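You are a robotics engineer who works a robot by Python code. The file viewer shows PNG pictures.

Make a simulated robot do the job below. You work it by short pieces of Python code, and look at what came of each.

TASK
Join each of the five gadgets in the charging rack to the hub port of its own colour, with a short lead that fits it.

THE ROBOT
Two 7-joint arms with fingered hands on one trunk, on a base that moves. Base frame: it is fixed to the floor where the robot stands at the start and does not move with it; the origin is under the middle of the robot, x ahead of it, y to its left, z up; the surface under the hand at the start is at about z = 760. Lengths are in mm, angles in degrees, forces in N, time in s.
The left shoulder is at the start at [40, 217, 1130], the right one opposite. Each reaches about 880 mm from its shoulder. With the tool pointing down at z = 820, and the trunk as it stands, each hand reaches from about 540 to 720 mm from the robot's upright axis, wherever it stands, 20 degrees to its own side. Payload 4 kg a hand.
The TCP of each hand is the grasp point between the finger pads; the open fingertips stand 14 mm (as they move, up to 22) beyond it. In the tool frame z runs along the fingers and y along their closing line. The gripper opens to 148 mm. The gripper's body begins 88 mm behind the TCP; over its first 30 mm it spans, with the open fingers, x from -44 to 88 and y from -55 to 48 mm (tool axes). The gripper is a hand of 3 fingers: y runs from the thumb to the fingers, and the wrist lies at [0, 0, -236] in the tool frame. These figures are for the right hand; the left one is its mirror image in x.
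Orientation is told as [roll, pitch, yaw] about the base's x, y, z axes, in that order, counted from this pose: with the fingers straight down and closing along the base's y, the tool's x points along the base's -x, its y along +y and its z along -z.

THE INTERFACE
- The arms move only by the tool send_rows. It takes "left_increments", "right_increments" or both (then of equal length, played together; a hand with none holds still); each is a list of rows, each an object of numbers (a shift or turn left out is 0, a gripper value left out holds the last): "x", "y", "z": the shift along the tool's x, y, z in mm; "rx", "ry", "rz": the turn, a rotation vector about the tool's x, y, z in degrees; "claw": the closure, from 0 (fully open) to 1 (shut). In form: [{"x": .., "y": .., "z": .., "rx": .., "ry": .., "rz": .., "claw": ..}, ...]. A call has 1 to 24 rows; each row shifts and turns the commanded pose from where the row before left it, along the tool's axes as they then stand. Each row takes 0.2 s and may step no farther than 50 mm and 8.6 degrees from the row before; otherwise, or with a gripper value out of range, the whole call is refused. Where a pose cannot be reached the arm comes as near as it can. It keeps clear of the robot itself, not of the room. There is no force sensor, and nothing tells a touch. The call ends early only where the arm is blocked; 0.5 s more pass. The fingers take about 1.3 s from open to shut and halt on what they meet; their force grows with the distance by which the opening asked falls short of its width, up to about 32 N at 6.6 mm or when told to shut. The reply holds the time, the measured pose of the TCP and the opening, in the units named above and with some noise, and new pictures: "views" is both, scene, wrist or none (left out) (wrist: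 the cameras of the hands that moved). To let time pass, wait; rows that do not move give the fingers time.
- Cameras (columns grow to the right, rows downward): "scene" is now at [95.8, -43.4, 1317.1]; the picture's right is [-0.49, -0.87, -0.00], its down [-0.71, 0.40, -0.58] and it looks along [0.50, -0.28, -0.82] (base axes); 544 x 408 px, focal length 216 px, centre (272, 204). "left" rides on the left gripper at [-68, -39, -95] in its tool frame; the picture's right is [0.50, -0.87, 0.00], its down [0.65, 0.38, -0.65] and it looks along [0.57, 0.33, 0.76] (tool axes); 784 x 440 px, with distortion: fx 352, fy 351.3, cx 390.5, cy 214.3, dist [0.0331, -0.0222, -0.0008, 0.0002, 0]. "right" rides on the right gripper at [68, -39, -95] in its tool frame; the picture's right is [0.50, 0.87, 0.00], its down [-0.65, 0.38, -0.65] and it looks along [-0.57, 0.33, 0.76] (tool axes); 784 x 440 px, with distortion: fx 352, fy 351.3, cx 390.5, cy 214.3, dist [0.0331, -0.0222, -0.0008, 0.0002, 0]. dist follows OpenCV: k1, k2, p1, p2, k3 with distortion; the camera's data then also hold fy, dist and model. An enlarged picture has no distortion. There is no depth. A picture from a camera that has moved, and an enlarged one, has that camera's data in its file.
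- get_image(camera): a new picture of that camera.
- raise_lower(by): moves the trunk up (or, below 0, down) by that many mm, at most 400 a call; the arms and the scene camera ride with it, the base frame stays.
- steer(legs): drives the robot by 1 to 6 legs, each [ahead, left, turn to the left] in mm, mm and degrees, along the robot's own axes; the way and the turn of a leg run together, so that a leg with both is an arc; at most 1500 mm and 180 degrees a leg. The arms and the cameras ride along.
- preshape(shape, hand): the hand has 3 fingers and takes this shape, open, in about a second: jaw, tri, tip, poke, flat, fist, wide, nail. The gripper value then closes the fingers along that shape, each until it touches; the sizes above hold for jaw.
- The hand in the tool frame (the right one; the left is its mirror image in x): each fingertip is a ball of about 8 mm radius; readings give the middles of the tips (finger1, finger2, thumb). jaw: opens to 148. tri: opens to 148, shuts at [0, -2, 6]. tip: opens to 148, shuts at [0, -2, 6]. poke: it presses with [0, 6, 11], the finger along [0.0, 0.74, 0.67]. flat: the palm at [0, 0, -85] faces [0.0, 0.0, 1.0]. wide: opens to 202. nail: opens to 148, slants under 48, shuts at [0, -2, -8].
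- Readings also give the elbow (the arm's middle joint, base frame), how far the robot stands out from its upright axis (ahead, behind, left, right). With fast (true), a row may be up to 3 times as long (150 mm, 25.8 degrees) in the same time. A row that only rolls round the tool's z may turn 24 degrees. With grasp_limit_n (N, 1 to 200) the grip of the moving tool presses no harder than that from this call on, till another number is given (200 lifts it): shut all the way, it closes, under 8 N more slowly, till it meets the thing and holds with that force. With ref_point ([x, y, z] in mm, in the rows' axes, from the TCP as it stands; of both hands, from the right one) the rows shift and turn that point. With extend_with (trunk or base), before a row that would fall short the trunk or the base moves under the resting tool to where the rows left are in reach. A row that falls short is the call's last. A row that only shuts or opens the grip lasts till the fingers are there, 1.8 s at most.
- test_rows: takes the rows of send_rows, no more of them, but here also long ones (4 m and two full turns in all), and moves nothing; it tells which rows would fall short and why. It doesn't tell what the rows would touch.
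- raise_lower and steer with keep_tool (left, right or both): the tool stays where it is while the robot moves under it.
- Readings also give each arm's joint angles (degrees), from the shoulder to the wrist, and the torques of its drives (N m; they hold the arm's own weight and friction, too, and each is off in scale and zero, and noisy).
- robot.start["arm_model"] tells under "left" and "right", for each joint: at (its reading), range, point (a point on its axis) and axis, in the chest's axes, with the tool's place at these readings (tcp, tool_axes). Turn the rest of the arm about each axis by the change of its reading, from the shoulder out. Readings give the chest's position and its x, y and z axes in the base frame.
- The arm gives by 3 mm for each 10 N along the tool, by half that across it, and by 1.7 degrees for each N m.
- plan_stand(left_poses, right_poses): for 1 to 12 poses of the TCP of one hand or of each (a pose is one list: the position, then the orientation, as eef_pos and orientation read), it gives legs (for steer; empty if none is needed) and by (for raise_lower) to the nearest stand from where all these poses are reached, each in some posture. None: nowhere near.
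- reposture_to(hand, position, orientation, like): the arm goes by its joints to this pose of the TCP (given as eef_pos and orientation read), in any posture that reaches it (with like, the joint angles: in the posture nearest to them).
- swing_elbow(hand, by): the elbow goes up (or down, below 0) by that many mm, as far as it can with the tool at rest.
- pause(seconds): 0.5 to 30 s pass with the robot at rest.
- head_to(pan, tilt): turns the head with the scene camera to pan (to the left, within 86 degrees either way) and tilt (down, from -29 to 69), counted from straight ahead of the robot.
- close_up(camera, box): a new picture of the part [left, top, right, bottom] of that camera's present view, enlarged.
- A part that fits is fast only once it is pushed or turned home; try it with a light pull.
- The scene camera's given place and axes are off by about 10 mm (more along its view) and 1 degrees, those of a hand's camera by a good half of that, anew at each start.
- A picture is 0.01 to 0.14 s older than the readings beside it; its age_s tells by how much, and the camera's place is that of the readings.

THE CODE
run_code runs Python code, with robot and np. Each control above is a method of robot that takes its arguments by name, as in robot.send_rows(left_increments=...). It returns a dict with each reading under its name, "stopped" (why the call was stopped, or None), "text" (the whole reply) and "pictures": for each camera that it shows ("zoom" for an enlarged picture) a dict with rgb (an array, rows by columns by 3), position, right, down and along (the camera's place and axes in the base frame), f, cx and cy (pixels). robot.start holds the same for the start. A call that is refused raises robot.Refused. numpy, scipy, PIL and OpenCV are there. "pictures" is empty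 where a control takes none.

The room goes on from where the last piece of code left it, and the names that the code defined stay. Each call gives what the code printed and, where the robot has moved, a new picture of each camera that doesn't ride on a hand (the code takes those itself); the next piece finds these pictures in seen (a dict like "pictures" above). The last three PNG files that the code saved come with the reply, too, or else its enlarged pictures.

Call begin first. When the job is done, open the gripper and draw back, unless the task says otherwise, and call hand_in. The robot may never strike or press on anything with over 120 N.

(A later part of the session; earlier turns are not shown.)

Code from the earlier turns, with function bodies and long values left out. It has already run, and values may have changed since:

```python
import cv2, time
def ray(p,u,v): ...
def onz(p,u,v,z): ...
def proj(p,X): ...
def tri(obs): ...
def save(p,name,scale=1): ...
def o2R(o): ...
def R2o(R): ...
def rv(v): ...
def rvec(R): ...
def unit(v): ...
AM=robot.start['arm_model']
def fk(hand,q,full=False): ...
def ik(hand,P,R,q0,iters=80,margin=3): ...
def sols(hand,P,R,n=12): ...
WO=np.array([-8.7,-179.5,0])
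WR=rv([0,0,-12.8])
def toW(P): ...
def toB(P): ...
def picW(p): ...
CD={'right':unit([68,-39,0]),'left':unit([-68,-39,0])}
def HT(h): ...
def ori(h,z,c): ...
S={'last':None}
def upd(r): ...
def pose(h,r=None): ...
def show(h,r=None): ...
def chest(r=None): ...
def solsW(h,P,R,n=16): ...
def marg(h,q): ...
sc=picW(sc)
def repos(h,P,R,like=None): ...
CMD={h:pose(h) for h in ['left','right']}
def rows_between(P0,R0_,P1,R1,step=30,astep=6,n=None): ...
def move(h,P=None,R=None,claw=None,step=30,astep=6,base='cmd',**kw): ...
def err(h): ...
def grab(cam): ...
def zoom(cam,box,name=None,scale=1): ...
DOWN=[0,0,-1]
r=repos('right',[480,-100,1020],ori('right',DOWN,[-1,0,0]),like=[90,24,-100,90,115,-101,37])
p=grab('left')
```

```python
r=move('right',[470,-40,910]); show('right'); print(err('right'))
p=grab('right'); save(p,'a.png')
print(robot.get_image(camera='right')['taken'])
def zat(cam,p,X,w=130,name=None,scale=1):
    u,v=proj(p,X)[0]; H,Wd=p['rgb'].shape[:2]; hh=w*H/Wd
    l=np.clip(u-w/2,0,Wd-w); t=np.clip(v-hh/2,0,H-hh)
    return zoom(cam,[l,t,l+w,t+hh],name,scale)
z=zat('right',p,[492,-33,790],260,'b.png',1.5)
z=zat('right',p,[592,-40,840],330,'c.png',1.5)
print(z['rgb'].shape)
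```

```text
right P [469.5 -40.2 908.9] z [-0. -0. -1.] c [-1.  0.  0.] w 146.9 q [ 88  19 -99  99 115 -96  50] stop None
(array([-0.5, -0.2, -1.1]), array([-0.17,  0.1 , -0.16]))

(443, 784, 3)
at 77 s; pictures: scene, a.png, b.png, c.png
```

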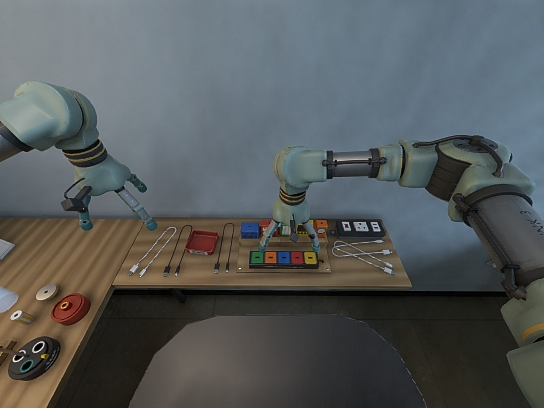

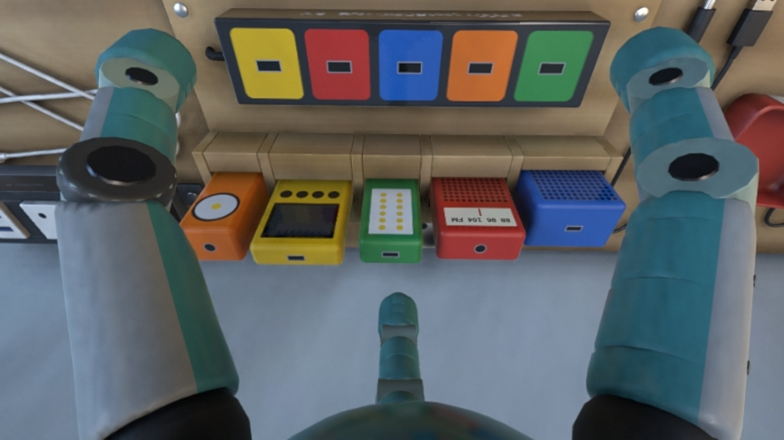

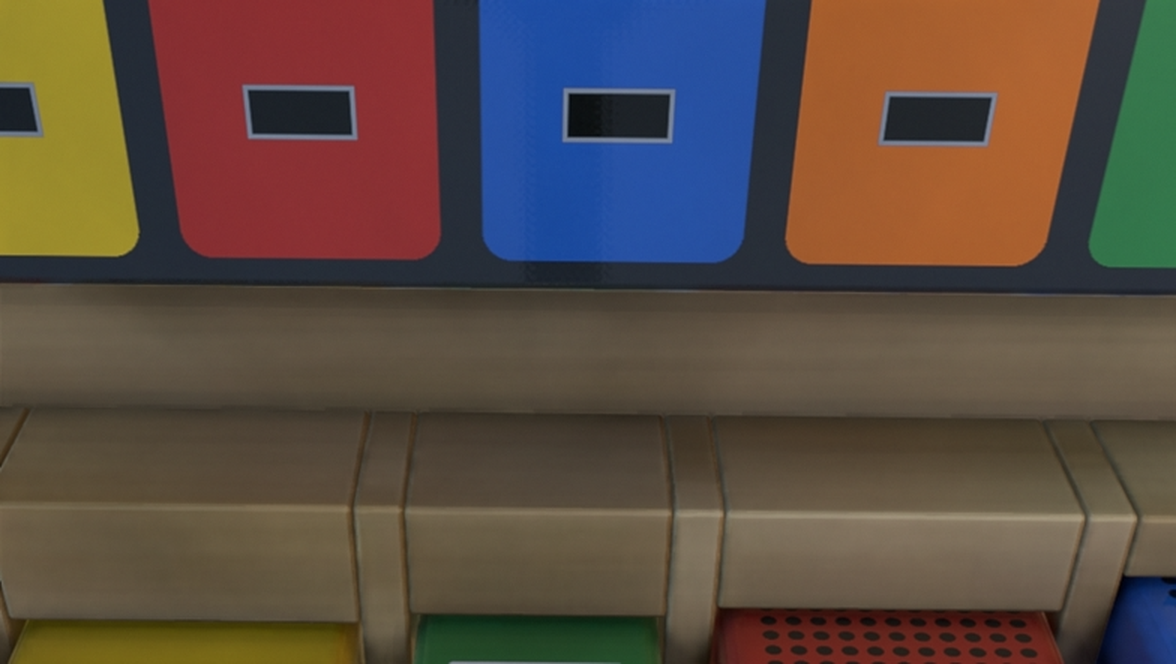

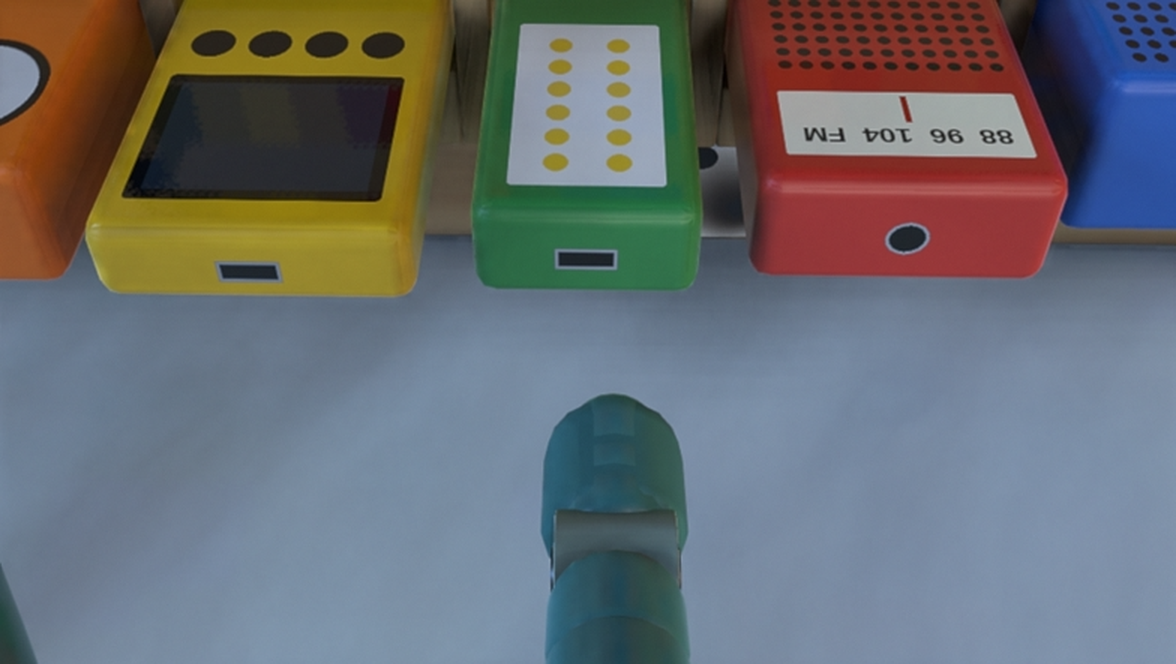

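```python
def campose_for(h,z,c,T,d):
    R=ori(h,z,c); cw=R@CD[h]; zw=R[:,2]
    al=0.76*zw-0.65*cw; cam=np.array(T)-al*d
    return cam-78.4*cw+95*zw,R
def yawv(a): return np.array([np.cos(np.radians(a)),np.sin(np.radians(a)),0])
CAL={'right':[],'left':[]}
T=np.array([545,-40,815.])
plan=[([0,0,-1],180,260),([0,0,-1],145,270),([0,0,-1],110,280),([-0.3,0.2,-1],140,240),([-0.4,0,-1],180,240),([-0.3,-0.25,-1],215,250),([0,0,-1],245,280),([0.15,0.15,-1],205,340),([0.2,0,-1],180,330),([-0.2,0,-1],180,340)]
for z,a,d in plan:
    P,R=campose_for('right',z,yawv(a),T,d); print(P.round(0),end=' ')
    rows=rows_between(*CMD['right'],P,R)
    if P[2]<905: print('low'); continue
    r=move('right',P,R); print(err('right'),np.round(r['right_joint angles']))
    robot.pause(seconds=0.5)
    CAL['right'].append(grab('right'))
ims=[cv2.resize(p['rgb'],None,fx=0.6,fy=0.6,interpolation=cv2.INTER_AREA) for p in CAL['right']]
while len(ims)%3: ims.append(ims[0]*0)
save(np.vstack([np.hstack(ims[i:i+3]) for i in range(0,len(ims),3)]),'a.png')
```

```text
[454. -40. 918.] (array([-1.1, -0.8, -0.2]), array([-0.09,  0.05, -0.06])) [  89.   20. -100.  104.  115.  -96.   53.]
[465.  16. 925.] (array([-0.3,  1.2,  0.2]), array([-0.18,  0.14,  0.24])) [  94.   10. -105.   95.  119.  -90.   85.]
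[510.  57. 933.] (array([-0.1,  0.3,  0.2]), array([-0.12, -0.08, -0.16])) [  96.    1. -109.   78.  126.  -87.  109.]
[514.  -9. 923.] (array([-0.2, -1. ,  0.6]), array([ 0.12, -0.08,  0.19])) [ 86.  13. -96.  69. 139. -99.  64.]
[505. -40. 925.] (array([ 0.5, -0.6,  0.1]), array([ 0.13, -0.07,  0.15])) [  84.   10.  -93.   63.  145. -119.   34.]
[507. -62. 934.] (array([-0.5,  0.1,  0.1]), array([-0.09,  0.36, -0.06])) [  85.    7.  -93.   66.  143. -133.   14.]
[ 501. -134.  933.] (array([ 0.2, -0.3,  1.5]), array([-0.03,  0.22,  0.04])) [  72.   30.  -71.   99.  122. -128.  -15.]
[ 393. -121.  947.] (array([ 0. , -0.4,  0.3]), array([0.15, 0.11, 0.28])) [  73.   41.  -75.  133.  112. -113.   41.]
[381. -40. 941.] (array([-0.5, -0.1, -0.1]), array([-0.19,  0.22,  0.08])) [  84.   21.  -90.  129.  112. -117.   86.]
[ 437.  -40. 1003.] (array([ 0.2,  0.2, -0.4]), array([ 0.31,  0.17, -0.01])) [  89.   19.  -84.   97.  142. -121.   60.]
at 98 s; pictures: scene, a.png
```

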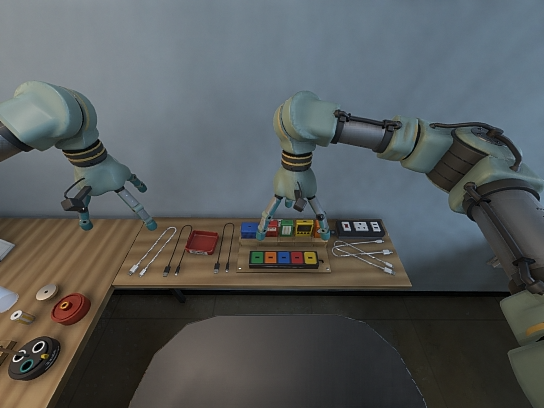

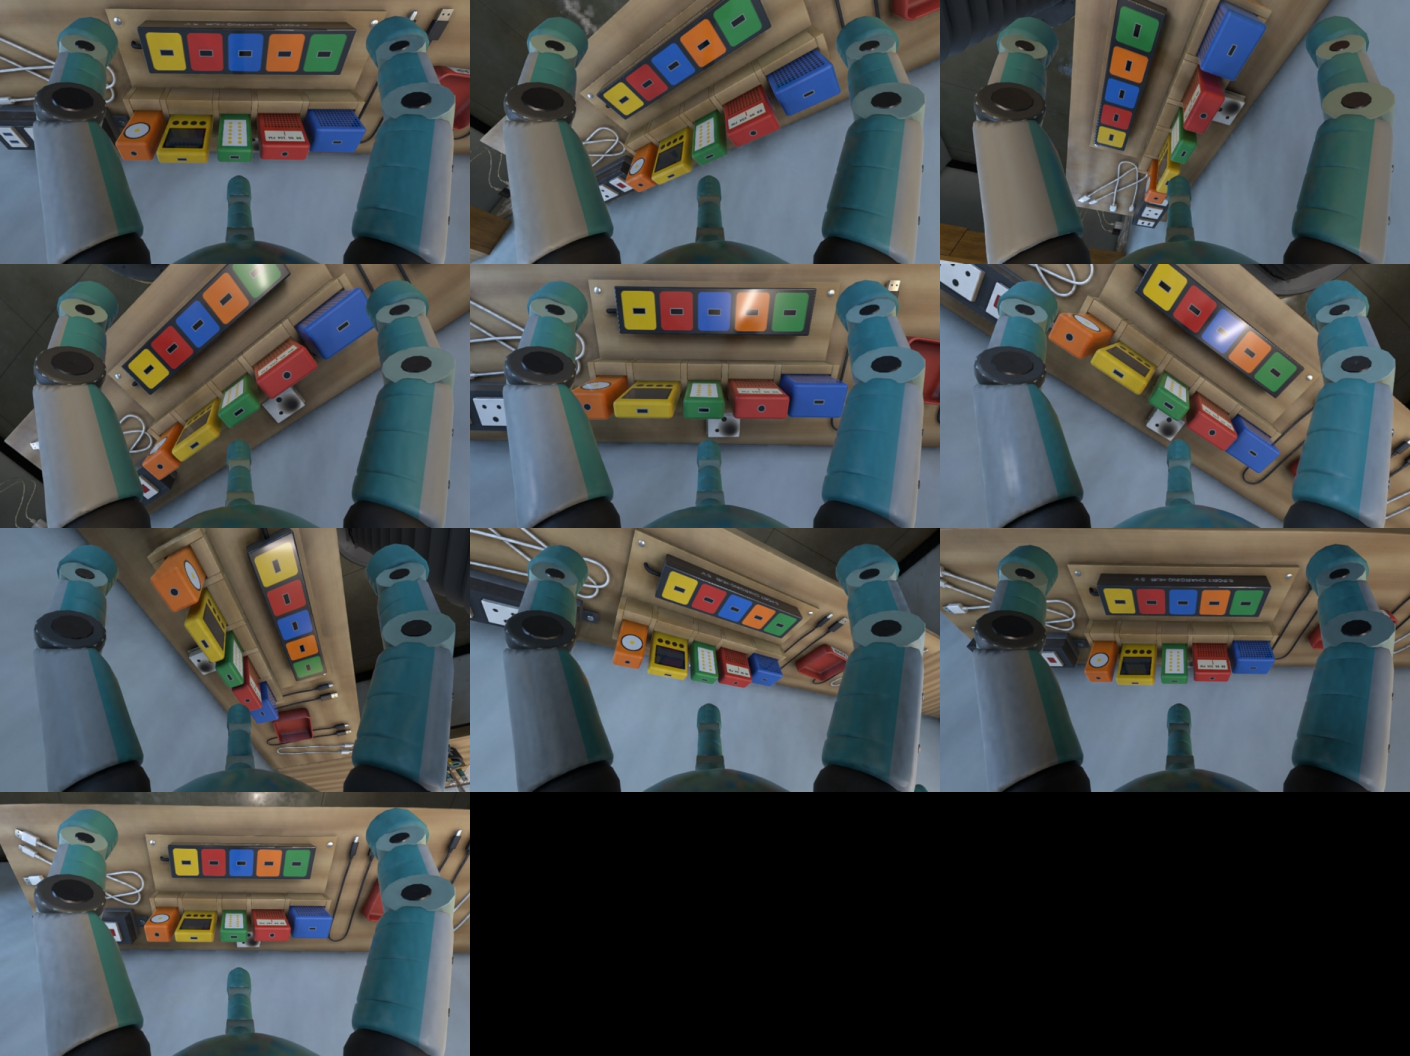

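```python
from scipy.optimize import least_squares
from scipy import ndimage as ndi
names=['hY','hR','hB','hO','hG','gO','gY','gG','gR','gB']
man={0:((0,0),dict(hY=(168,51),hR=(206,52),hB=(245,53),hO=(285,53),hG=(324,54),gO=(130,148),gY=(179,157),gG=(235,156),gR=(285,153),gB=(338,144))),
4:((470,264),dict(hY=(638,310),hR=(676,311),hB=(714,312),hO=(752,312),hG=(790,312),gO=(588,404),gY=(644,410),gG=(703,410),gR=(761,408),gB=(818,402))),
2:((940,0),dict(hY=(1111,137),hR=(1116,117),hB=(1122,94),hO=(1128,65),hG=(1136,31),gB=(1229,50),gR=(1208,106),gG=(1183,149))),
6:((0,528),dict(hY=(277,566),hR=(287,599),hB=(295,625),hO=(303,648),hG=(309,666),gO=(167,586),gY=(197,622)))}
obs=[('right',i,n,(np.array(uv)-off)/0.6) for i,(off,d) in man.items() for n,uv in d.items()]
HE={'right':np.zeros(6),'left':np.zeros(6),'scene':np.zeros(6)}
def cor(p,he):
    M=np.stack([p['right'],p['down'],p['along']],1); U,_,Vt=np.linalg.svd(M); M=U@Vt
    q=dict(p); q['position']=p['position']+M@he[:3]; M=M@rv(he[3:6])
    q['right'],q['down'],q['along']=M.T.copy(); return q
PT={n:tri([(CAL[h][i],*uv) for h,i,m,uv in obs if m==n])[0] for n in names}
def BA(obs,hands,perpose=True):
    keys=sorted({(h,i) for h,i,_,_ in obs})
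    x0=np.concatenate([HE[h] for h in hands]+[PT[n] for n in names]+[np.zeros(6*len(keys) if perpose else 0)])
    nh=6*len(hands); npt=3*len(names)
    by={k:[(n,uv) for h,i,n,uv in obs if (h,i)==k] for k in keys}
    def f(x,parts=False):
        he={h:x[6*j:6*j+6] for j,h in enumerate(hands)}; pt=dict(zip(names,x[nh:nh+npt].reshape(-1,3))); res=[];pri=[]
        for j,k in enumerate(keys):
            p=cor(CAL[k[0]][k[1]],he[k[0]])
            if perpose:
                d=x[nh+npt+6*j:nh+npt+6*j+6]; p=cor(p,d); pri.append(np.r_[d[:3]/0.35,d[3:]/0.08])
            res.append(((proj(p,[pt[n] for n,_ in by[k]])-np.array([uv for _,uv in by[k]]))/0.25).ravel())
        if parts: return np.concatenate(res)*0.25,np.array(pri)
        return np.concatenate(res+pri)
    s=least_squares(f,x0,loss='soft_l1',f_scale=2)
    for j,h in enumerate(hands): HE[h]=s.x[6*j:6*j+6]
    for n,v in zip(names,s.x[nh:nh+npt].reshape(-1,3)): PT[n]=v
    a,b=f(s.x,True); print('px rms',a.std().round(2),'pose dev',(b.std(0)*[.35,.35,.35,.08,.08,.08]).round(2) if perpose else '')
    cov=np.linalg.inv(s.jac.T@s.jac); print('sd',np.sqrt(np.diag(cov))[:nh+3].round(2))
    return s
BA(obs,['right'],False); print(HE['right'])
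def detect(p,n,X=None,search=4):
    X=PT[n] if X is None else X
    sc_=0.2; N=75
    g=(np.arange(-N,N+1))*sc_; gx,gy=np.meshgrid(g,g,indexing='ij')
    pts=np.stack([X[0]+gx,X[1]+gy,X[2]+0*gx],-1).reshape(-1,3)
    uv=proj(p,pts).reshape(2*N+1,2*N+1,2).astype(np.float32)
    H,Wd=p['rgb'].shape[:2]; c=uv[N,N]
    if not(8<c[0]<Wd-8 and 8<c[1]<H-8): return None
    im=cv2.remap(p['rgb'].astype(np.float32),uv[...,0],uv[...,1],cv2.INTER_LINEAR,borderMode=cv2.BORDER_REPLICATE)
    V=im.max(2); V=cv2.GaussianBlur(V,(0,0),1)
    hx,hy=(2.5,6.2) if n[0]=='h' else ((2.6,2.6) if n in('gO','gR') else (1.6,4.4))
    ring=(np.abs(gx)<hx+4)&(np.abs(gy)<hy+4); bg=np.percentile(V[ring],70); lo=V[(np.abs(gx)<search+1)&(np.abs(gy)<search+1)].min()
    if lo>0.55*bg: return None
    lab,k=ndi.label(V<(bg+lo)/2); best=None
    for j in range(1,k+1):
        m=lab==j; a=m.sum()*sc_**2; cx,cy=gx[m].mean(),gy[m].mean()
        if 0.5<a/(4*hx*hy)<1.5 and np.hypot(cx,cy)<search and np.ptp(gx[m])<2*hx+2.5 and np.ptp(gy[m])<2*hy+2.5: best=(cx,cy,np.ptp(gx[m]),np.ptp(gy[m]))
    if best is None: return None
    return proj(p,[X[0]+best[0],X[1]+best[1],X[2]])[0],best
def allobs(hands,search=4):
    o=[]
    for h in hands:
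        for i,p in enumerate(CAL[h]):
            for n in names:
                d=detect(cor(p,HE[h]),n,search=search)
                if d: o.append((h,i,n,d[0]))
    return o
obs=allobs(['right']); print(len(obs)); BA(obs,['right']); print(HE['right'])
for n in names: print(n,PT[n])
```

```text
px rms 3.1 pose dev 
sd [2.12 0.85 3.63 0.17 0.42 0.67 1.42 1.66 0.54]
[  2.44   2.94 -27.58  -0.9   -1.41  -2.33]
63
px rms 0.23 pose dev [0.52 0.39 0.26 0.06 0.08 0.03]
Traceback (most recent call last):
  File "code11", line 64, in <module>
    obs=allobs(['right']); print(len(obs)); BA(obs,['right']); print(HE['right'])
                                            ~~^^^^^^^^^^^^^^^
  File "code11", line 34, in BA
    cov=np.linalg.inv(s.jac.T@s.jac); print('sd',np.sqrt(np.diag(cov))[:nh+3].round(2))
numpy.linalg.LinAlgError: Singular matrix
at 98 s; pictures: none, as the robot has not moved
```

```python
r=move('right',[460,-380,1020],ori('right',DOWN,[-1,0,0])); show('right')
r=move('left',[460,100,1000]); show('left')
T=np.array([545,-30,815.])
for z,a,d in plan:
    z=[z[0],-z[1],z[2]]; a=360-a
    P,R=campose_for('left',z,yawv(a),T,d); print(P.round(0),end=' ')
    if P[2]<905: print('low'); continue
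    r=move('left',P,R); print(err('left'),np.round(r['left_joint angles']))
    if r['stopped']: break
    robot.pause(seconds=0.5)
    CAL['left'].append(grab('left'))
def montage(ps,name,f=0.6,nc=3):
    ims=[cv2.resize(p['rgb'] if isinstance(p,dict) else p,None,fx=f,fy=f,interpolation=cv2.INTER_AREA) for p in ps]
    H=max(i.shape[0] for i in ims); Wd=max(i.shape[1] for i in ims)
    ims=[np.pad(i,((0,H-i.shape[0]),(0,Wd-i.shape[1]),(0,0))) for i in ims]
    while len(ims)%nc: ims.append(ims[0]*0)
    save(np.vstack([np.hstack(ims[i:i+nc]) for i in range(0,len(ims),nc)]),name)
montage(CAL['left'],'a.png')
```

```text
right P [ 458.9 -379.3 1019.9] z [-0.  0. -1.] c [-1. -0.  0.] w 146.9 q [  84   63  -72  103  136 -128   25] stop None
left P [460.6  98.8 999.5] z [-0.  0. -1.] c [-1.  0.  0.] w 147.4 q [  89   28  -83  107  131 -118   59] stop None
[454. -30. 918.] (array([-0.7, -1.1,  0.1]), array([ 0.04,  0.14, -0.04])) [  80.    9.  -86.   95.  118. -114.   63.]
[465. -86. 925.] (array([-0.2, -0.7,  0.7]), array([ 0.14, -0.18,  0.16])) [  84.    0.  -90.   84.  118. -108.   93.]
[ 510. -127.  933.] (array([-1. , -0.8,  0.7]), array([0.24, 0.35, 0.07])) [  88.  -10.  -94.   63.  122. -104.  114.]
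[514. -61. 923.] (array([-0.2,  0.1,  1.4]), array([-0.25,  0.17,  0.16])) [  79.    2.  -81.   59.  133. -111.   73.]
[505. -30. 925.] (array([ 1.1, -0.7,  1.7]), array([-0.13, -0.07, -0.15])) [  79.   -2.  -80.   51.  140. -132.   42.]
[507.  -8. 934.] (array([1.5, 0.2, 2.1]), array([-0.  ,  0.36, -0.11])) [  82.   -5.  -84.   53.  144. -143.   21.]
[501.  64. 933.] (array([-0.4,  0.3,  0.4]), array([-0.02,  0.14, -0.04])) [  70.   18.  -67.   94.  123. -136.   -4.]
[393.  51. 947.] (array([ 0.5, -0.1,  1.4]), array([ 0.05,  0.13, -0.15])) [  72.   27.  -75.  128.  113. -120.   52.]
[381. -30. 941.] (array([-1. ,  0.3,  1.1]), array([ 0.07,  0.04, -0.01])) [  84.    8.  -89.  119.  114. -120.   90.]
[ 437.  -30. 1003.] (array([ 0.9, -1.1,  2.2]), array([ 0.22,  0.25, -0.28])) [  89.    8.  -82.   88.  144. -124.   65.]
at 127 s; pictures: scene, a.png
```

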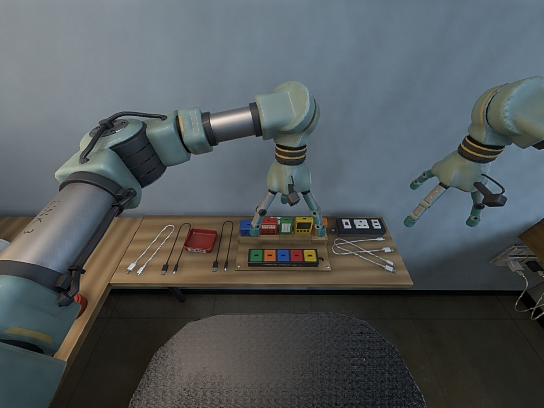

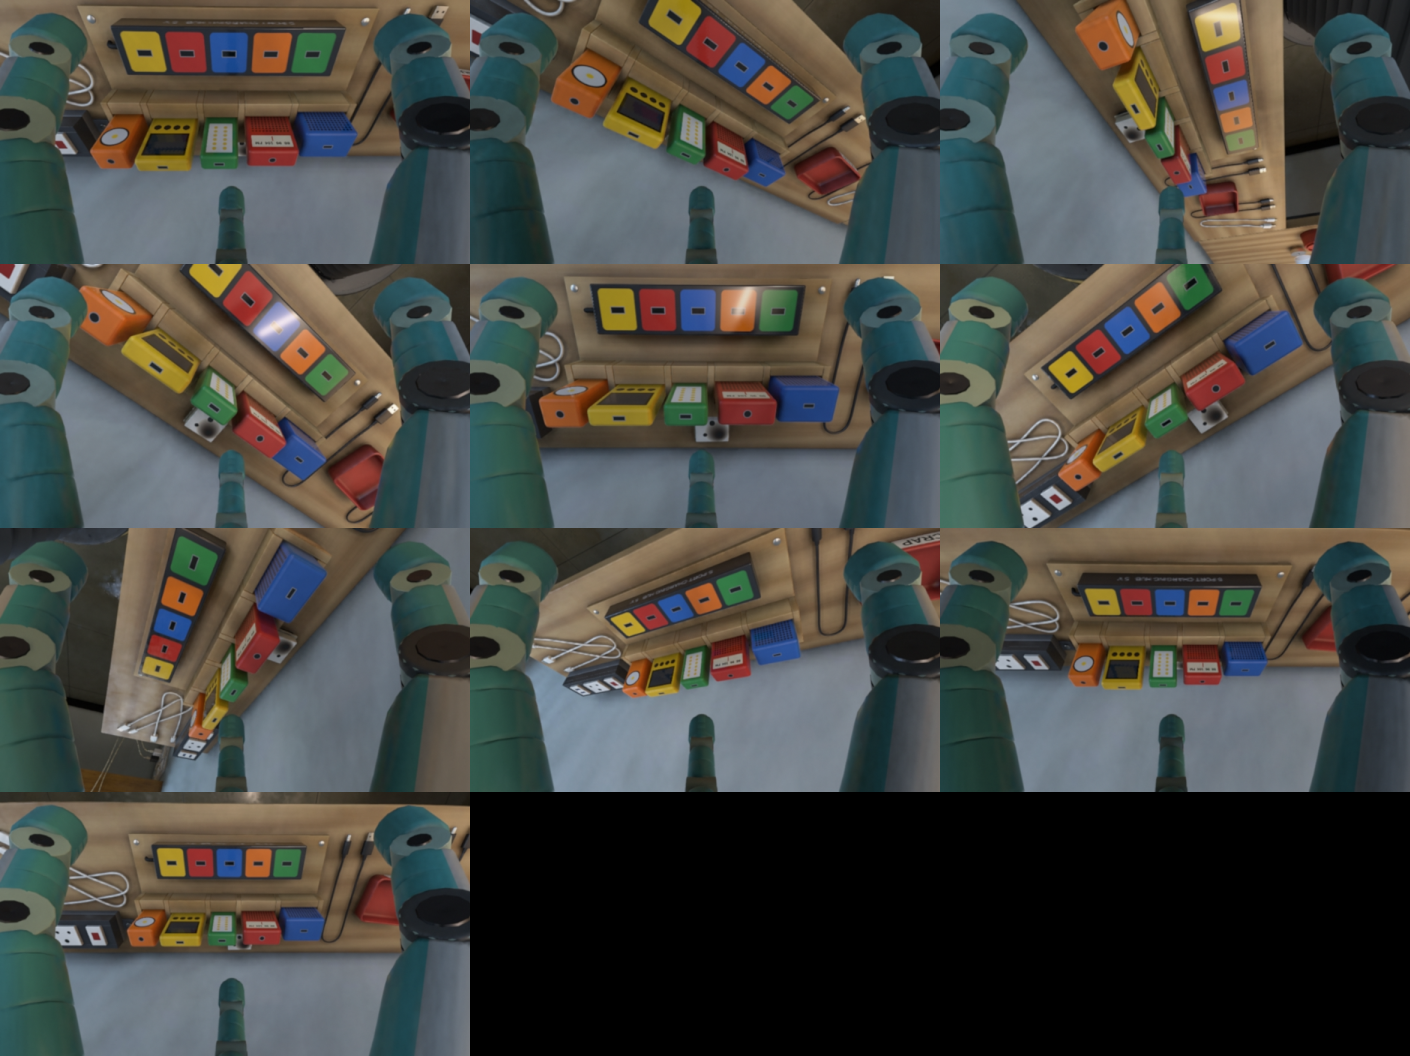

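```python
_inv=np.linalg.inv
import inspect
def BA(obs,hands,perpose=True,sp=0.35,sa=0.08):
    keys=sorted({(h,i) for h,i,_,_ in obs})
    x0=np.concatenate([HE[h] for h in hands]+[PT[n] for n in names]+[np.zeros(6*len(keys) if perpose else 0)])
    nh=6*len(hands); npt=3*len(names)
    by={k:[(n,uv) for h,i,n,uv in obs if (h,i)==k] for k in keys}
    def f(x,parts=False):
        he={h:x[6*j:6*j+6] for j,h in enumerate(hands)}; pt=dict(zip(names,x[nh:nh+npt].reshape(-1,3))); res=[];pri=[]
        for j,k in enumerate(keys):
            p=cor(CAL[k[0]][k[1]],he[k[0]])
            if perpose:
                d=x[nh+npt+6*j:nh+npt+6*j+6]; p=cor(p,d); pri.append(np.r_[d[:3]/sp,d[3:]/sa])
            res.append(((proj(p,[pt[n] for n,_ in by[k]])-np.array([uv for _,uv in by[k]]))/0.25).ravel())
        if parts: return np.concatenate(res)*0.25,np.array(pri)
        return np.concatenate(res+pri+[(x[nh:nh+npt]-x0[nh:nh+npt])/50])
    s=least_squares(f,x0,loss='soft_l1',f_scale=2,max_nfev=25)
    for j,h in enumerate(hands): HE[h]=s.x[6*j:6*j+6]
    for n,v in zip(names,s.x[nh:nh+npt].reshape(-1,3)): PT[n]=v
    a,b=f(s.x,True); print('px rms',a.std().round(2),'pose dev',(b.std(0)*[sp,sp,sp,sa,sa,sa]).round(2) if perpose else '')
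    cov=np.linalg.pinv(s.jac.T@s.jac); print('sd',np.sqrt(np.diag(cov))[:nh+3].round(2))
    return s
print(HE['right'])
for n in names: print(n,PT[n],sum(1 for o in obs if o[2]==n))
manL={0:((0,0),dict(hY=(144,52),hR=(186,53),hB=(228,54),hO=(271,54),hG=(313,55),gO=(109,153),gY=(161,166),gG=(218,163),gR=(273,158),gB=(330,145))),
4:((470,264),dict(hY=(617,310),hR=(658,311),hB=(697,311),hO=(738,311),hG=(778,312),gO=(559,414),gY=(618,418),gG=(686,416),gR=(747,414),gB=(809,405)))}
for i,(off,d) in manL.items():
    print(np.array([proj(CAL['left'][i],PT[n])[0]-(np.array(uv)-off)/0.6 for n,uv in d.items()]).T)
for i,(off,d) in man.items():
    print(np.array([proj(cor(CAL['right'][i],HE['right']),PT[n])[0]-(np.array(uv)-off)/0.6 for n,uv in d.items()]).T)
```

```text
[ -2.53   6.63 -11.57  -0.1   -0.64  -0.24]
hY [ 461.25 -119.58  799.57] 9
hR [461.66 -77.14 799.42] 10
hB [462.06 -34.71 799.31] 9
hO [462.51   7.94 799.37] 10
hG [462.85  50.31 799.4 ] 9
gO [ 562.33 -193.9   867.37] 0
gY [ 568.78 -104.72  862.4 ] 0
gG [552.95 -45.44 868.14] 8
gR [557.65  18.33 834.87] 0
gB [554.03  78.14 841.83] 8
[[  7.08   6.16   4.67   1.7    0.23 -38.66  14.91   5.34   4.35  -2.4 ]
 [  6.76   5.77   4.57   4.97   3.28  29.66   7.41   3.71 -19.94   5.05]]
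[[  6.54   4.27   4.92   2.52   1.7  -52.08  15.45   3.23   5.01   1.99]
 [  5.42   4.36   4.73   4.93   3.05  22.83  20.96   3.22  -9.95   3.67]]
[[ -2.61  -0.61  -0.42  -1.34  -0.44 -40.23   9.66  -1.28   0.83  -1.92]
 [  0.98   0.28  -0.65   0.03  -1.33  20.39   6.78   0.34 -23.    -4.33]]
[[  2.97   2.17   1.24   0.85   0.57 -56.66   4.13   2.33   0.81   2.22]
 [ -0.27  -0.87  -1.72  -1.06  -0.74  20.39  17.24  -2.07 -11.39  -2.05]]
[[ -0.11  -0.42  -1.01   0.35   0.74   4.83  -2.07   0.4 ]
 [  1.4    1.69   0.87   1.74  -0.05   1.14 -12.43   8.82]]
[[ -0.26  -0.15   0.4   -1.2   -1.12 -48.73  -6.98]
 [  0.3   -0.2    1.12   0.42   2.15 -40.74  34.24]]
at 127 s; pictures: none, as the robot has not moved
```

```python
for n in ['gO','gY','gR']:
    o=[(cor(CAL['right'][i],HE['right']),*((np.array(man[i][1][n])-man[i][0])/0.6)) for i in (0,4)]
    PT[n],e=tri(o); print(n,PT[n],e)
obs=allobs(['right'],5); print(len(obs)); BA(obs,['right']); 
obs=allobs(['right'],3); print(len(obs)); BA(obs,['right']); print(HE['right'])
oL=[(i,n,(np.array(uv)-off)/0.6) for i,(off,d) in manL.items() for n,uv in d.items()]
HE['left']=least_squares(lambda x:np.concatenate([proj(cor(CAL['left'][i],x),PT[n])[0]-uv for i,n,uv in oL]+[x[:3]/6,x[3:]/0.6]),np.zeros(6)).x; print(HE['left'])
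for k in range(2):
    obs=allobs(['right','left'],4); print(len(obs)); s=BA(obs,['right','left'])
print(HE)
for n in names: print(n,PT[n],sum(1 for o in obs if o[2]==n))
```

```text
gO [ 554.11 -166.87  855.11] [1.17, 1.17]
gY [ 554.63 -106.16  868.21] [1.74, 1.74]
gR [554.99  12.17 860.58] [0.81, 0.81]
89
px rms 0.19 pose dev [0.58 0.42 0.33 0.07 0.08 0.02]
sd [0.64 0.69 1.71 0.08 0.12 0.17 0.51 0.5  0.91]
97
px rms 0.19 pose dev [0.59 0.42 0.35 0.07 0.08 0.03]
sd [0.61 0.66 1.68 0.07 0.11 0.15 0.48 0.49 0.88]
[ -2.54   7.04 -11.28   0.    -0.63  -0.23]
[ 2.81  1.47  3.13 -0.24 -0.04 -0.36]
186
px rms 0.19 pose dev [0.48 0.4  0.45 0.06 0.06 0.03]
sd [0.46 0.5  1.26 0.06 0.09 0.11 0.41 0.47 1.21 0.06 0.08 0.11 0.34 0.39 0.62]
188
px rms 0.19 pose dev [0.46 0.41 0.45 0.06 0.06 0.03]
sd [0.45 0.5  1.27 0.06 0.08 0.1  0.41 0.47 1.22 0.06 0.08 0.11 0.34 0.39 0.62]
{'right': array([-2.51,  6.36, -8.19,  0.03, -0.63, -0.22]), 'left': array([ 1.28, -0.18,  5.15, -0.5 ,  0.33, -0.05]), 'scene': array([0., 0., 0., 0., 0., 0.])}
hY [ 461.97 -118.95  798.13] 19
hR [462.4  -76.83 797.88] 20
hB [462.8  -34.6  797.79] 18
hO [463.23   7.65 797.88] 18
hG [463.62  49.87 797.87] 18
gO [ 552.11 -159.23  862.3 ] 20
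gY [ 552.63 -103.29  870.31] 18
gG [553.14 -45.4  866.25] 18
gR [553.68  11.49 860.18] 20
gB [554.31  77.39 839.99] 19
at 127 s; pictures: none, as the robot has not moved
```

```python
def G(cam):
    p=grab(cam); return cor(p,HE[cam])
def Z(cam,p,X,w=130,name=None,scale=1):
    q=cor(zat(cam,p,X,w,name,scale),HE[cam]); return q
def ortho(p,C,size,res=0.25,e1=(0,-1,0),e2=(-1,0,0),grid=None):
    # picture of the plane through C; right = e1, down = e2
    a=np.arange(-size[0]/2,size[0]/2,res); b=np.arange(-size[1]/2,size[1]/2,res)
    A,B=np.meshgrid(a,b); e1=np.array(e1,float); e2=np.array(e2,float)
    pts=np.array(C,float)+A[...,None]*e1+B[...,None]*e2
    uv=proj(p,pts.reshape(-1,3)).reshape(len(b),len(a),2).astype(np.float32)
    im=cv2.remap(p['rgb'],uv[...,0],uv[...,1],cv2.INTER_CUBIC)
    if grid:
        ov=im.copy(); c1=np.dot(C,e1); c2=np.dot(C,e2)
        s1=1 if e1.sum()>0 else -1; s2=1 if e2.sum()>0 else -1
        for g in np.arange(np.ceil((c1+a[0])/grid)*grid,c1+a[-1],grid):
            x=int(round((g-c1-a[0])/res)); cv2.line(ov,(x,0),(x,len(b)),(0,255,255),1); cv2.putText(im,'%d'%(g*s1),(x+2,12),0,0.4,(255,255,0),1)
        for g in np.arange(np.ceil((c2+b[0])/grid)*grid,c2+b[-1],grid):
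            y=int(round((g-c2-b[0])/res)); cv2.line(ov,(0,y),(len(a),y),(0,255,255),1); cv2.putText(im,'%d'%(g*s2),(2,y-2),0,0.4,(255,255,0),1)
        im=cv2.addWeighted(im,0.75,ov,0.25,0)
    return im
r=move('left',[440,300,960],ori('left',DOWN,[-1,0,0]))
P,R=campose_for('left',[-0.55,0,-1],[-1,0,0],[500,300,765],330); print(P)
r=move('left',P,R); show('left')
pA=G('left'); save(pA,'a.png')
save(ortho(pA,[540,300,762],(460,300),0.35,grid=20),'b.png')
```

```text
[455.83 300.   967.1 ]
left P [455. 299. 967.] z [-0.49 -0.   -0.87] c [-0.87  0.    0.49] w 147.4 q [  89   42  -93   80  161 -139   33] stop None
at 132 s; pictures: scene, a.png, b.png
```

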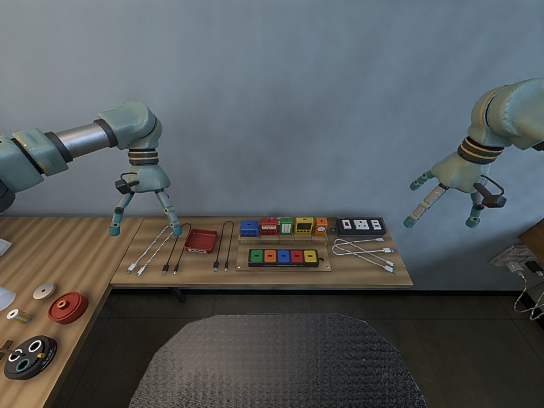

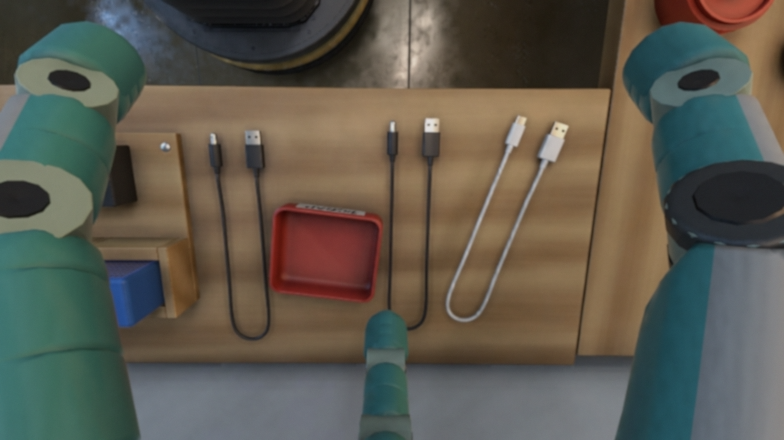

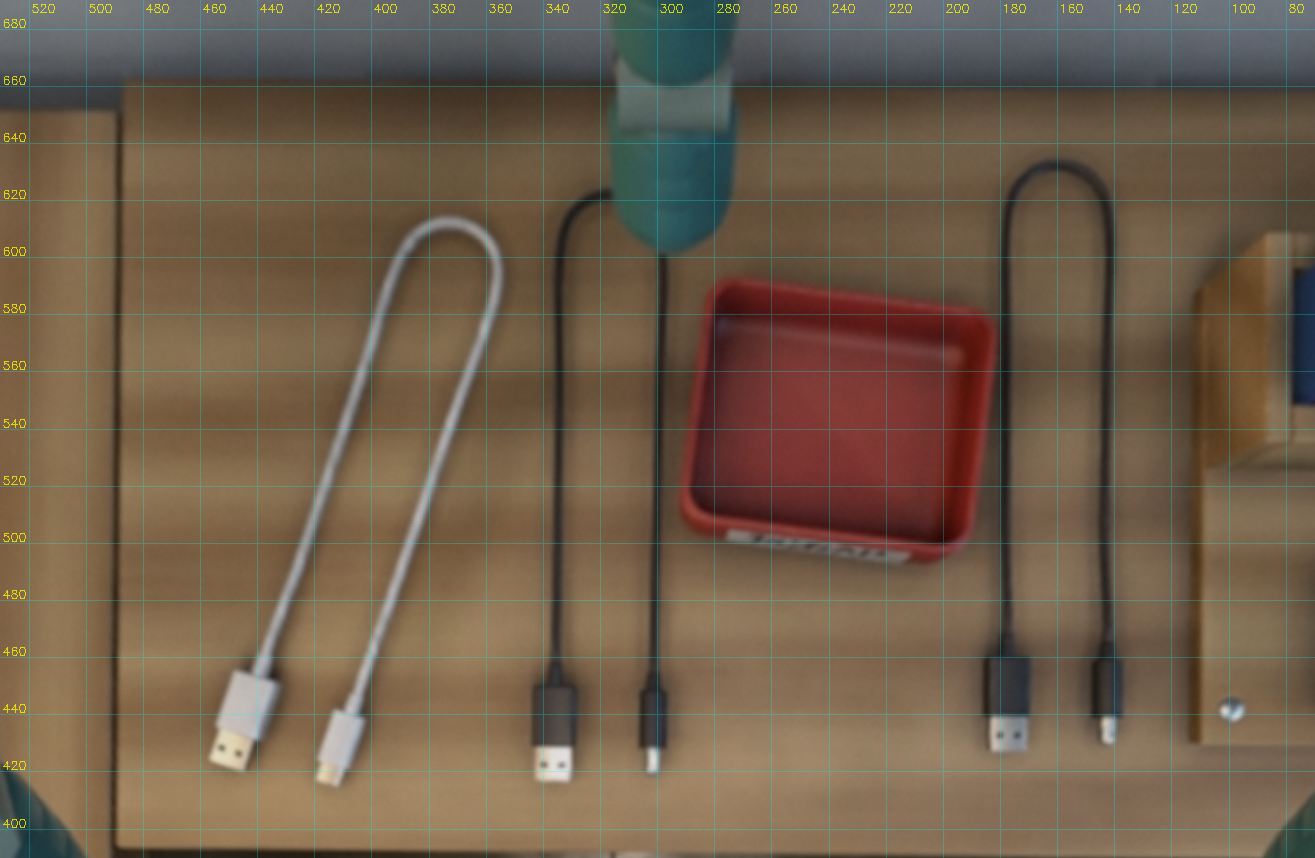

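```python
PL={'l1':[435,430,765],'l2':[437,318,765],'l3':[447,160,765]}
zA={k:Z('left',pA,v,130) for k,v in PL.items()}
P,R=campose_for('left',[0.25,0,-1],[-1,0,0],[445,240,765],190); print(P)
r=move('left',[400,240,900],R); r=move('left',P,R); show('left')
pB=G('left')
zB={k:Z('left',pB,PL[k],180) for k in ['l2','l3']}
save(pB,'a.png')
montage([zB['l2'],zB['l3']],'b.png',1.5,1)
montage([ortho(zA[k],v,(90,60),0.125,grid=10) for k,v in PL.items()],'c.png',1,2)
```

```text
[389.27 240.   801.99]
left P [386.7 240.7 803.2] z [ 0.24 -0.   -0.97] c [-0.97  0.   -0.24] w 147.4 q [  48   54  -77  129   76 -101   44] stop None
at 135 s; pictures: scene, a.png, b.png, c.png
```

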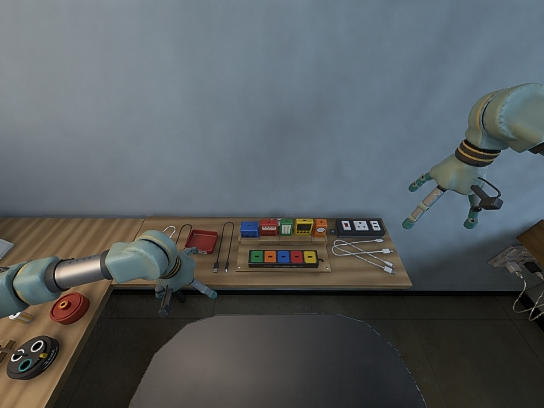

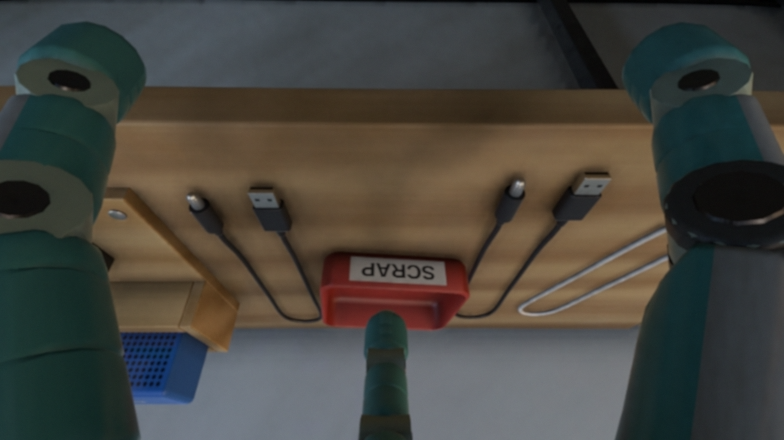

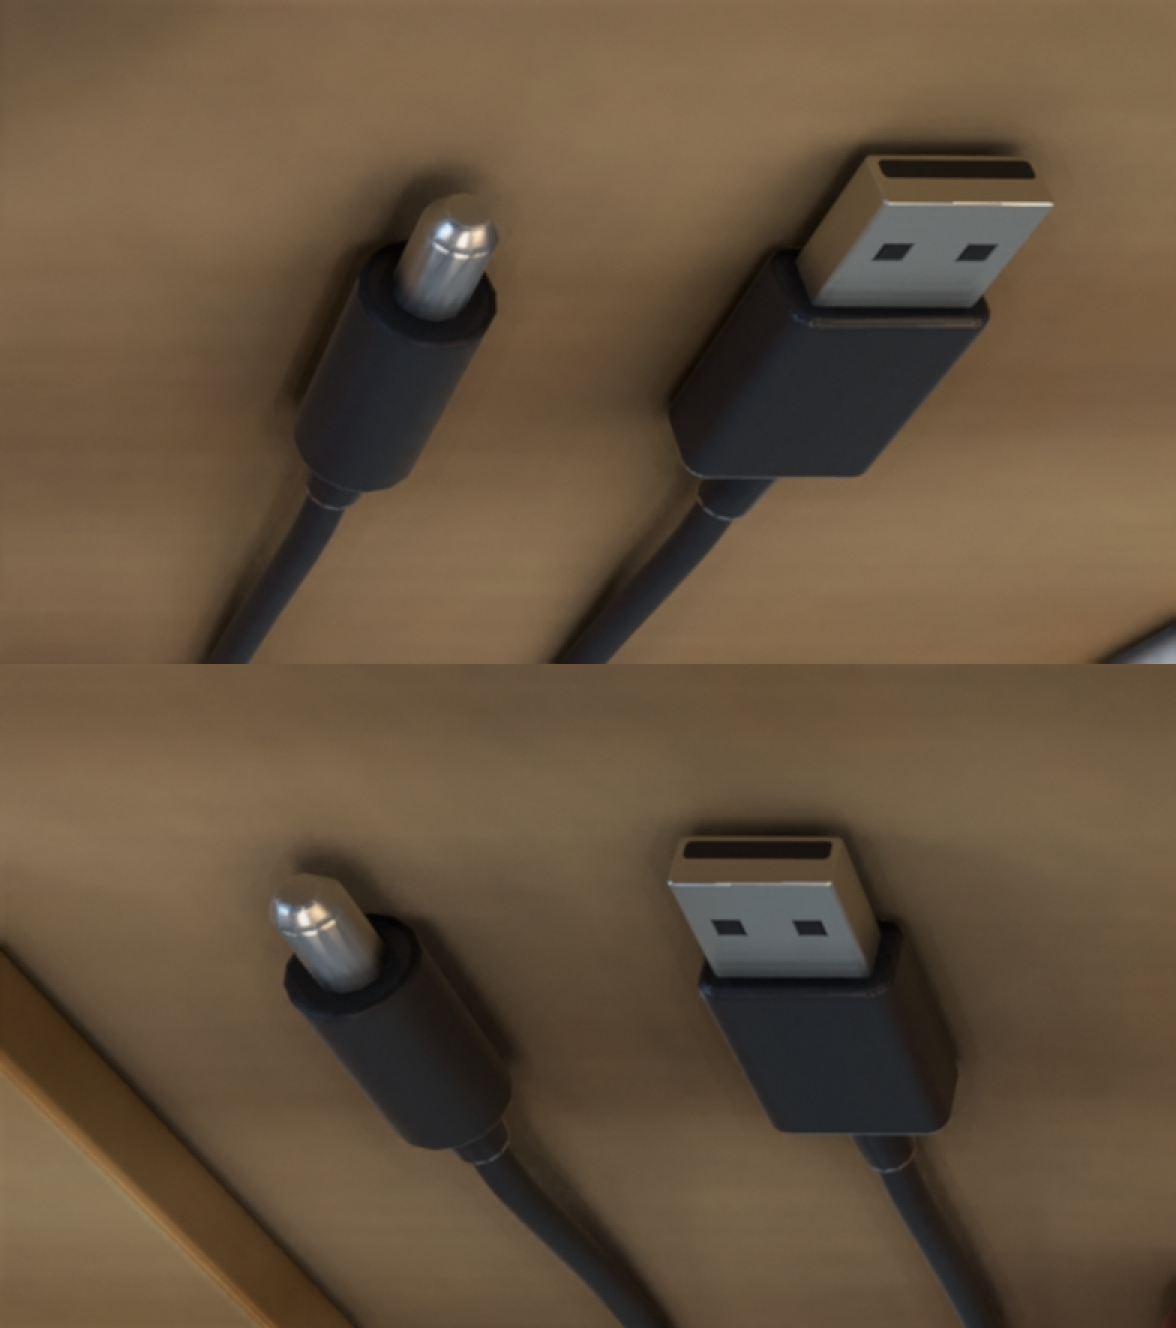

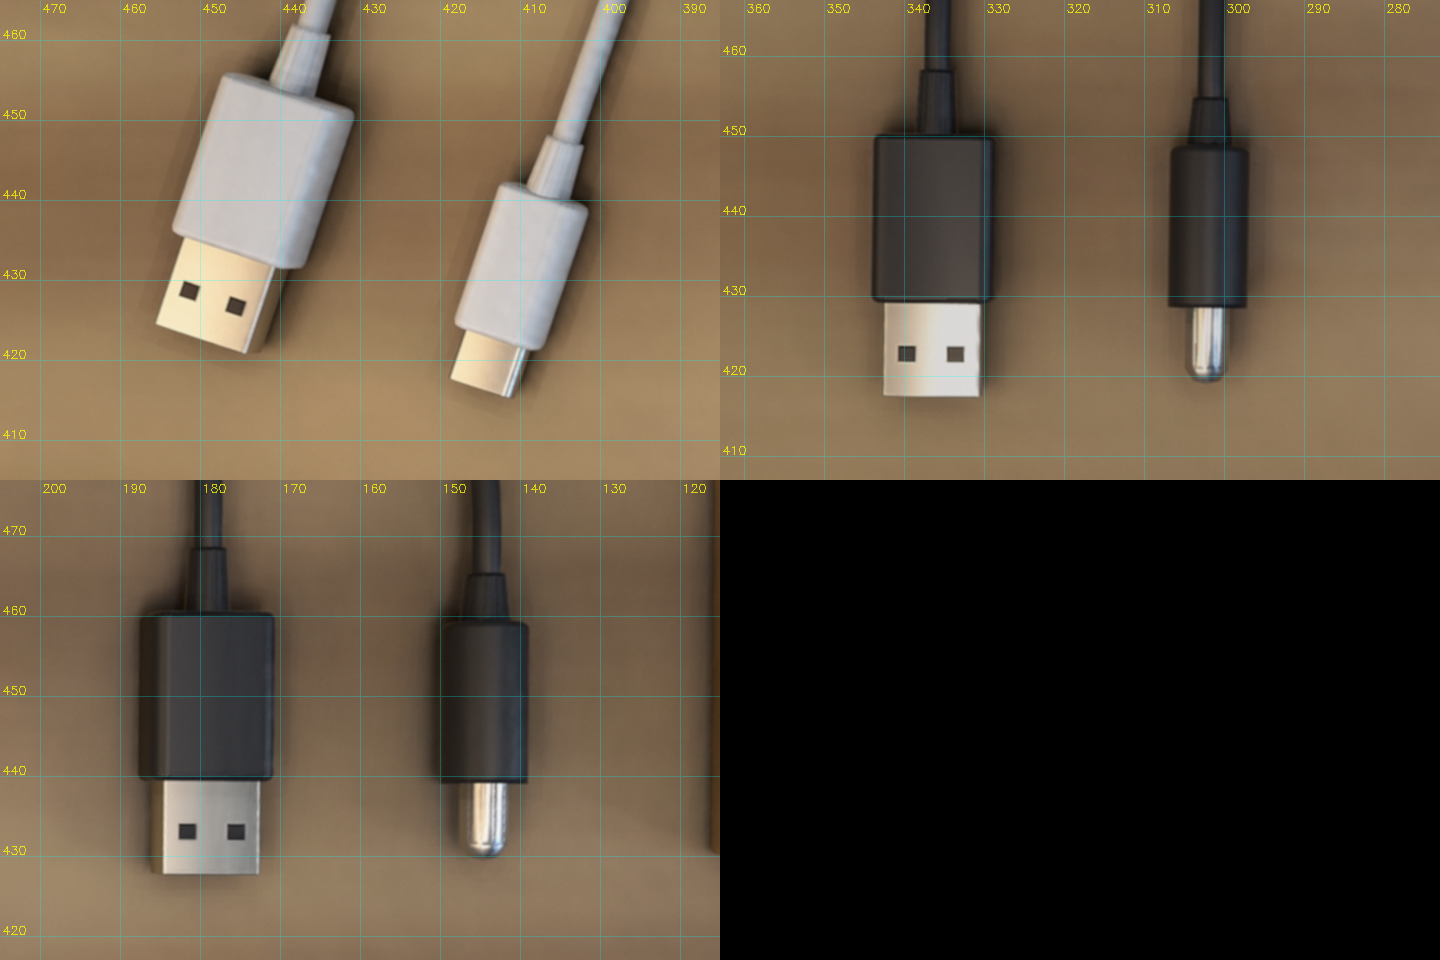

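```python
def uvof(p,X): return tuple(proj(p,X)[0])
for k,o,b in [('l2',[422.8,339.7,765],(976,252)),('l2',[422.7,333.6,765],(892,252)),('l3',[433.1,181.6,765],(810,928-664)),('l3',[433.1,175.5,765],(729,928-664))]:
    print(tri([(zA[k],*uvof(zA[k],o)),(zB[k],b[0]/1.5,b[1]/1.5)]))
# shelf front edge
print(onz(pB,390,122,760),onz(pA,390,88,760),onz(pB,390,122,765),onz(pA,390,88,765))
r=move('left',[420,240,920],ori('left',DOWN,[-1,0,0]))
P,R=campose_for('left',[-0.5,0,-1],[-1,0,0],PT['hG'],190); print(P)
r=move('left',P+[0,0,40],R); r=move('left',P,R); show('left')
p=G('left'); z=Z('left',p,PT['hG'],130)
o=ortho(z,PT['hG'],(30,20),0.04,grid=None)
g=np.clip((o/255.)**0.5*1.6*255-40,0,255).astype(np.uint8)
save(np.vstack([o,g]),'a.png'); save(p,'b.png')
```

```text
(array([422.85, 339.39, 768.19]), [0.1, 0.1])
(array([422.76, 333.34, 768.25]), [0.09, 0.09])
(array([433.09, 182.66, 768.11]), [0.09, 0.09])
(array([433.09, 176.6 , 768.1 ]), [0.1, 0.1])
[391.09 241.87 760.  ] [391.57 299.82 760.  ] [386.81 241.86 765.  ] [392.21 299.82 765.  ]
[445.37  49.87 862.22]
left P [444.8  49.  861.3] z [-0.45 -0.   -0.89] c [-0.89  0.    0.45] w 147.4 q [  73   14  -87   74  139 -121   42] stop None
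at 141 s; pictures: scene, a.png, b.png
```

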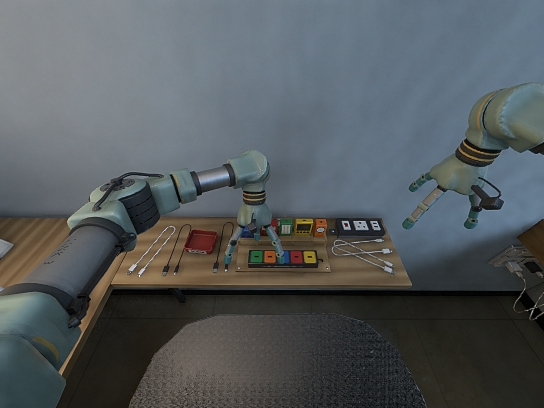

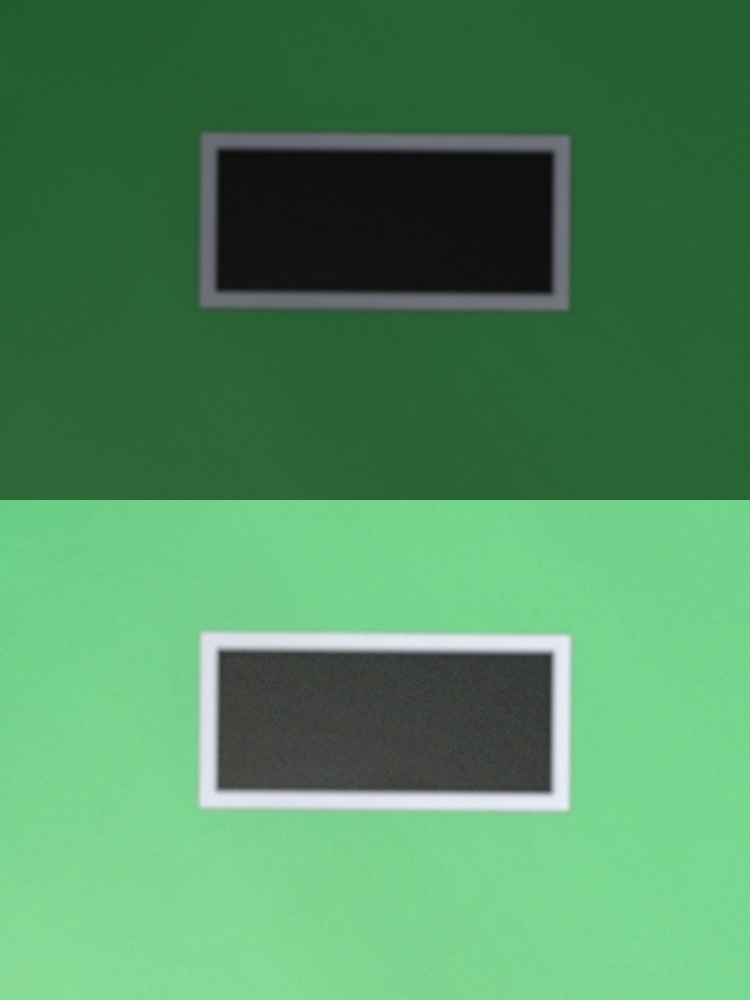

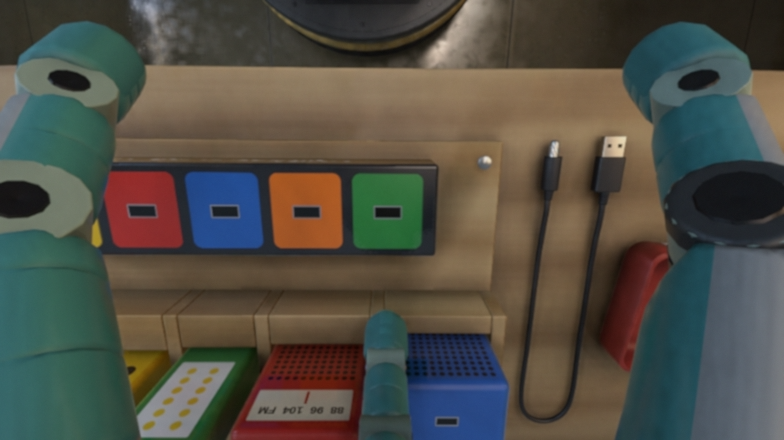

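```python
ZT=762.0
P,R=campose_for('left',[-0.5,0,-1],[-1,0,0],[553,-40,860],230); print(P)
r=move('left',[445,40,980]); r=move('left',P,R)
p=G('left')
montage([ortho(Z('left',p,PT[n],130),PT[n],(20,14),0.05) for n in names[5:]],'a.png',1,3)
r=move('left',[440,100,1000],ori('left',DOWN,[-1,0,0])); r=move('left',[440,280,1000])
P,R=campose_for('right',[-0.5,0,-1],[-1,0,0],[480,-300,765],300); print(P)
r=move('right',P,R); show('right')
pR=G('right'); zR=Z('right',pR,[485,-300,765],330)
save(ortho(zR,[485,-295,765],(260,160),0.2,grid=20),'b.png'); save(pR,'c.png')
```

```text
[525.09 -40.   963.17]
STOPPED left stopped in row 4 (left hand): the arm was blocked; the commanded pose is now the measured one
[ 435.19 -300.    936.1 ]
right P [ 433.2 -298.3  935.1] z [-0.45  0.   -0.89] c [-0.89 -0.    0.45] w 146.9 q [  83   47  -89   88  152 -133   32] stop None
at 149 s; pictures: scene, a.png, b.png, c.png
```

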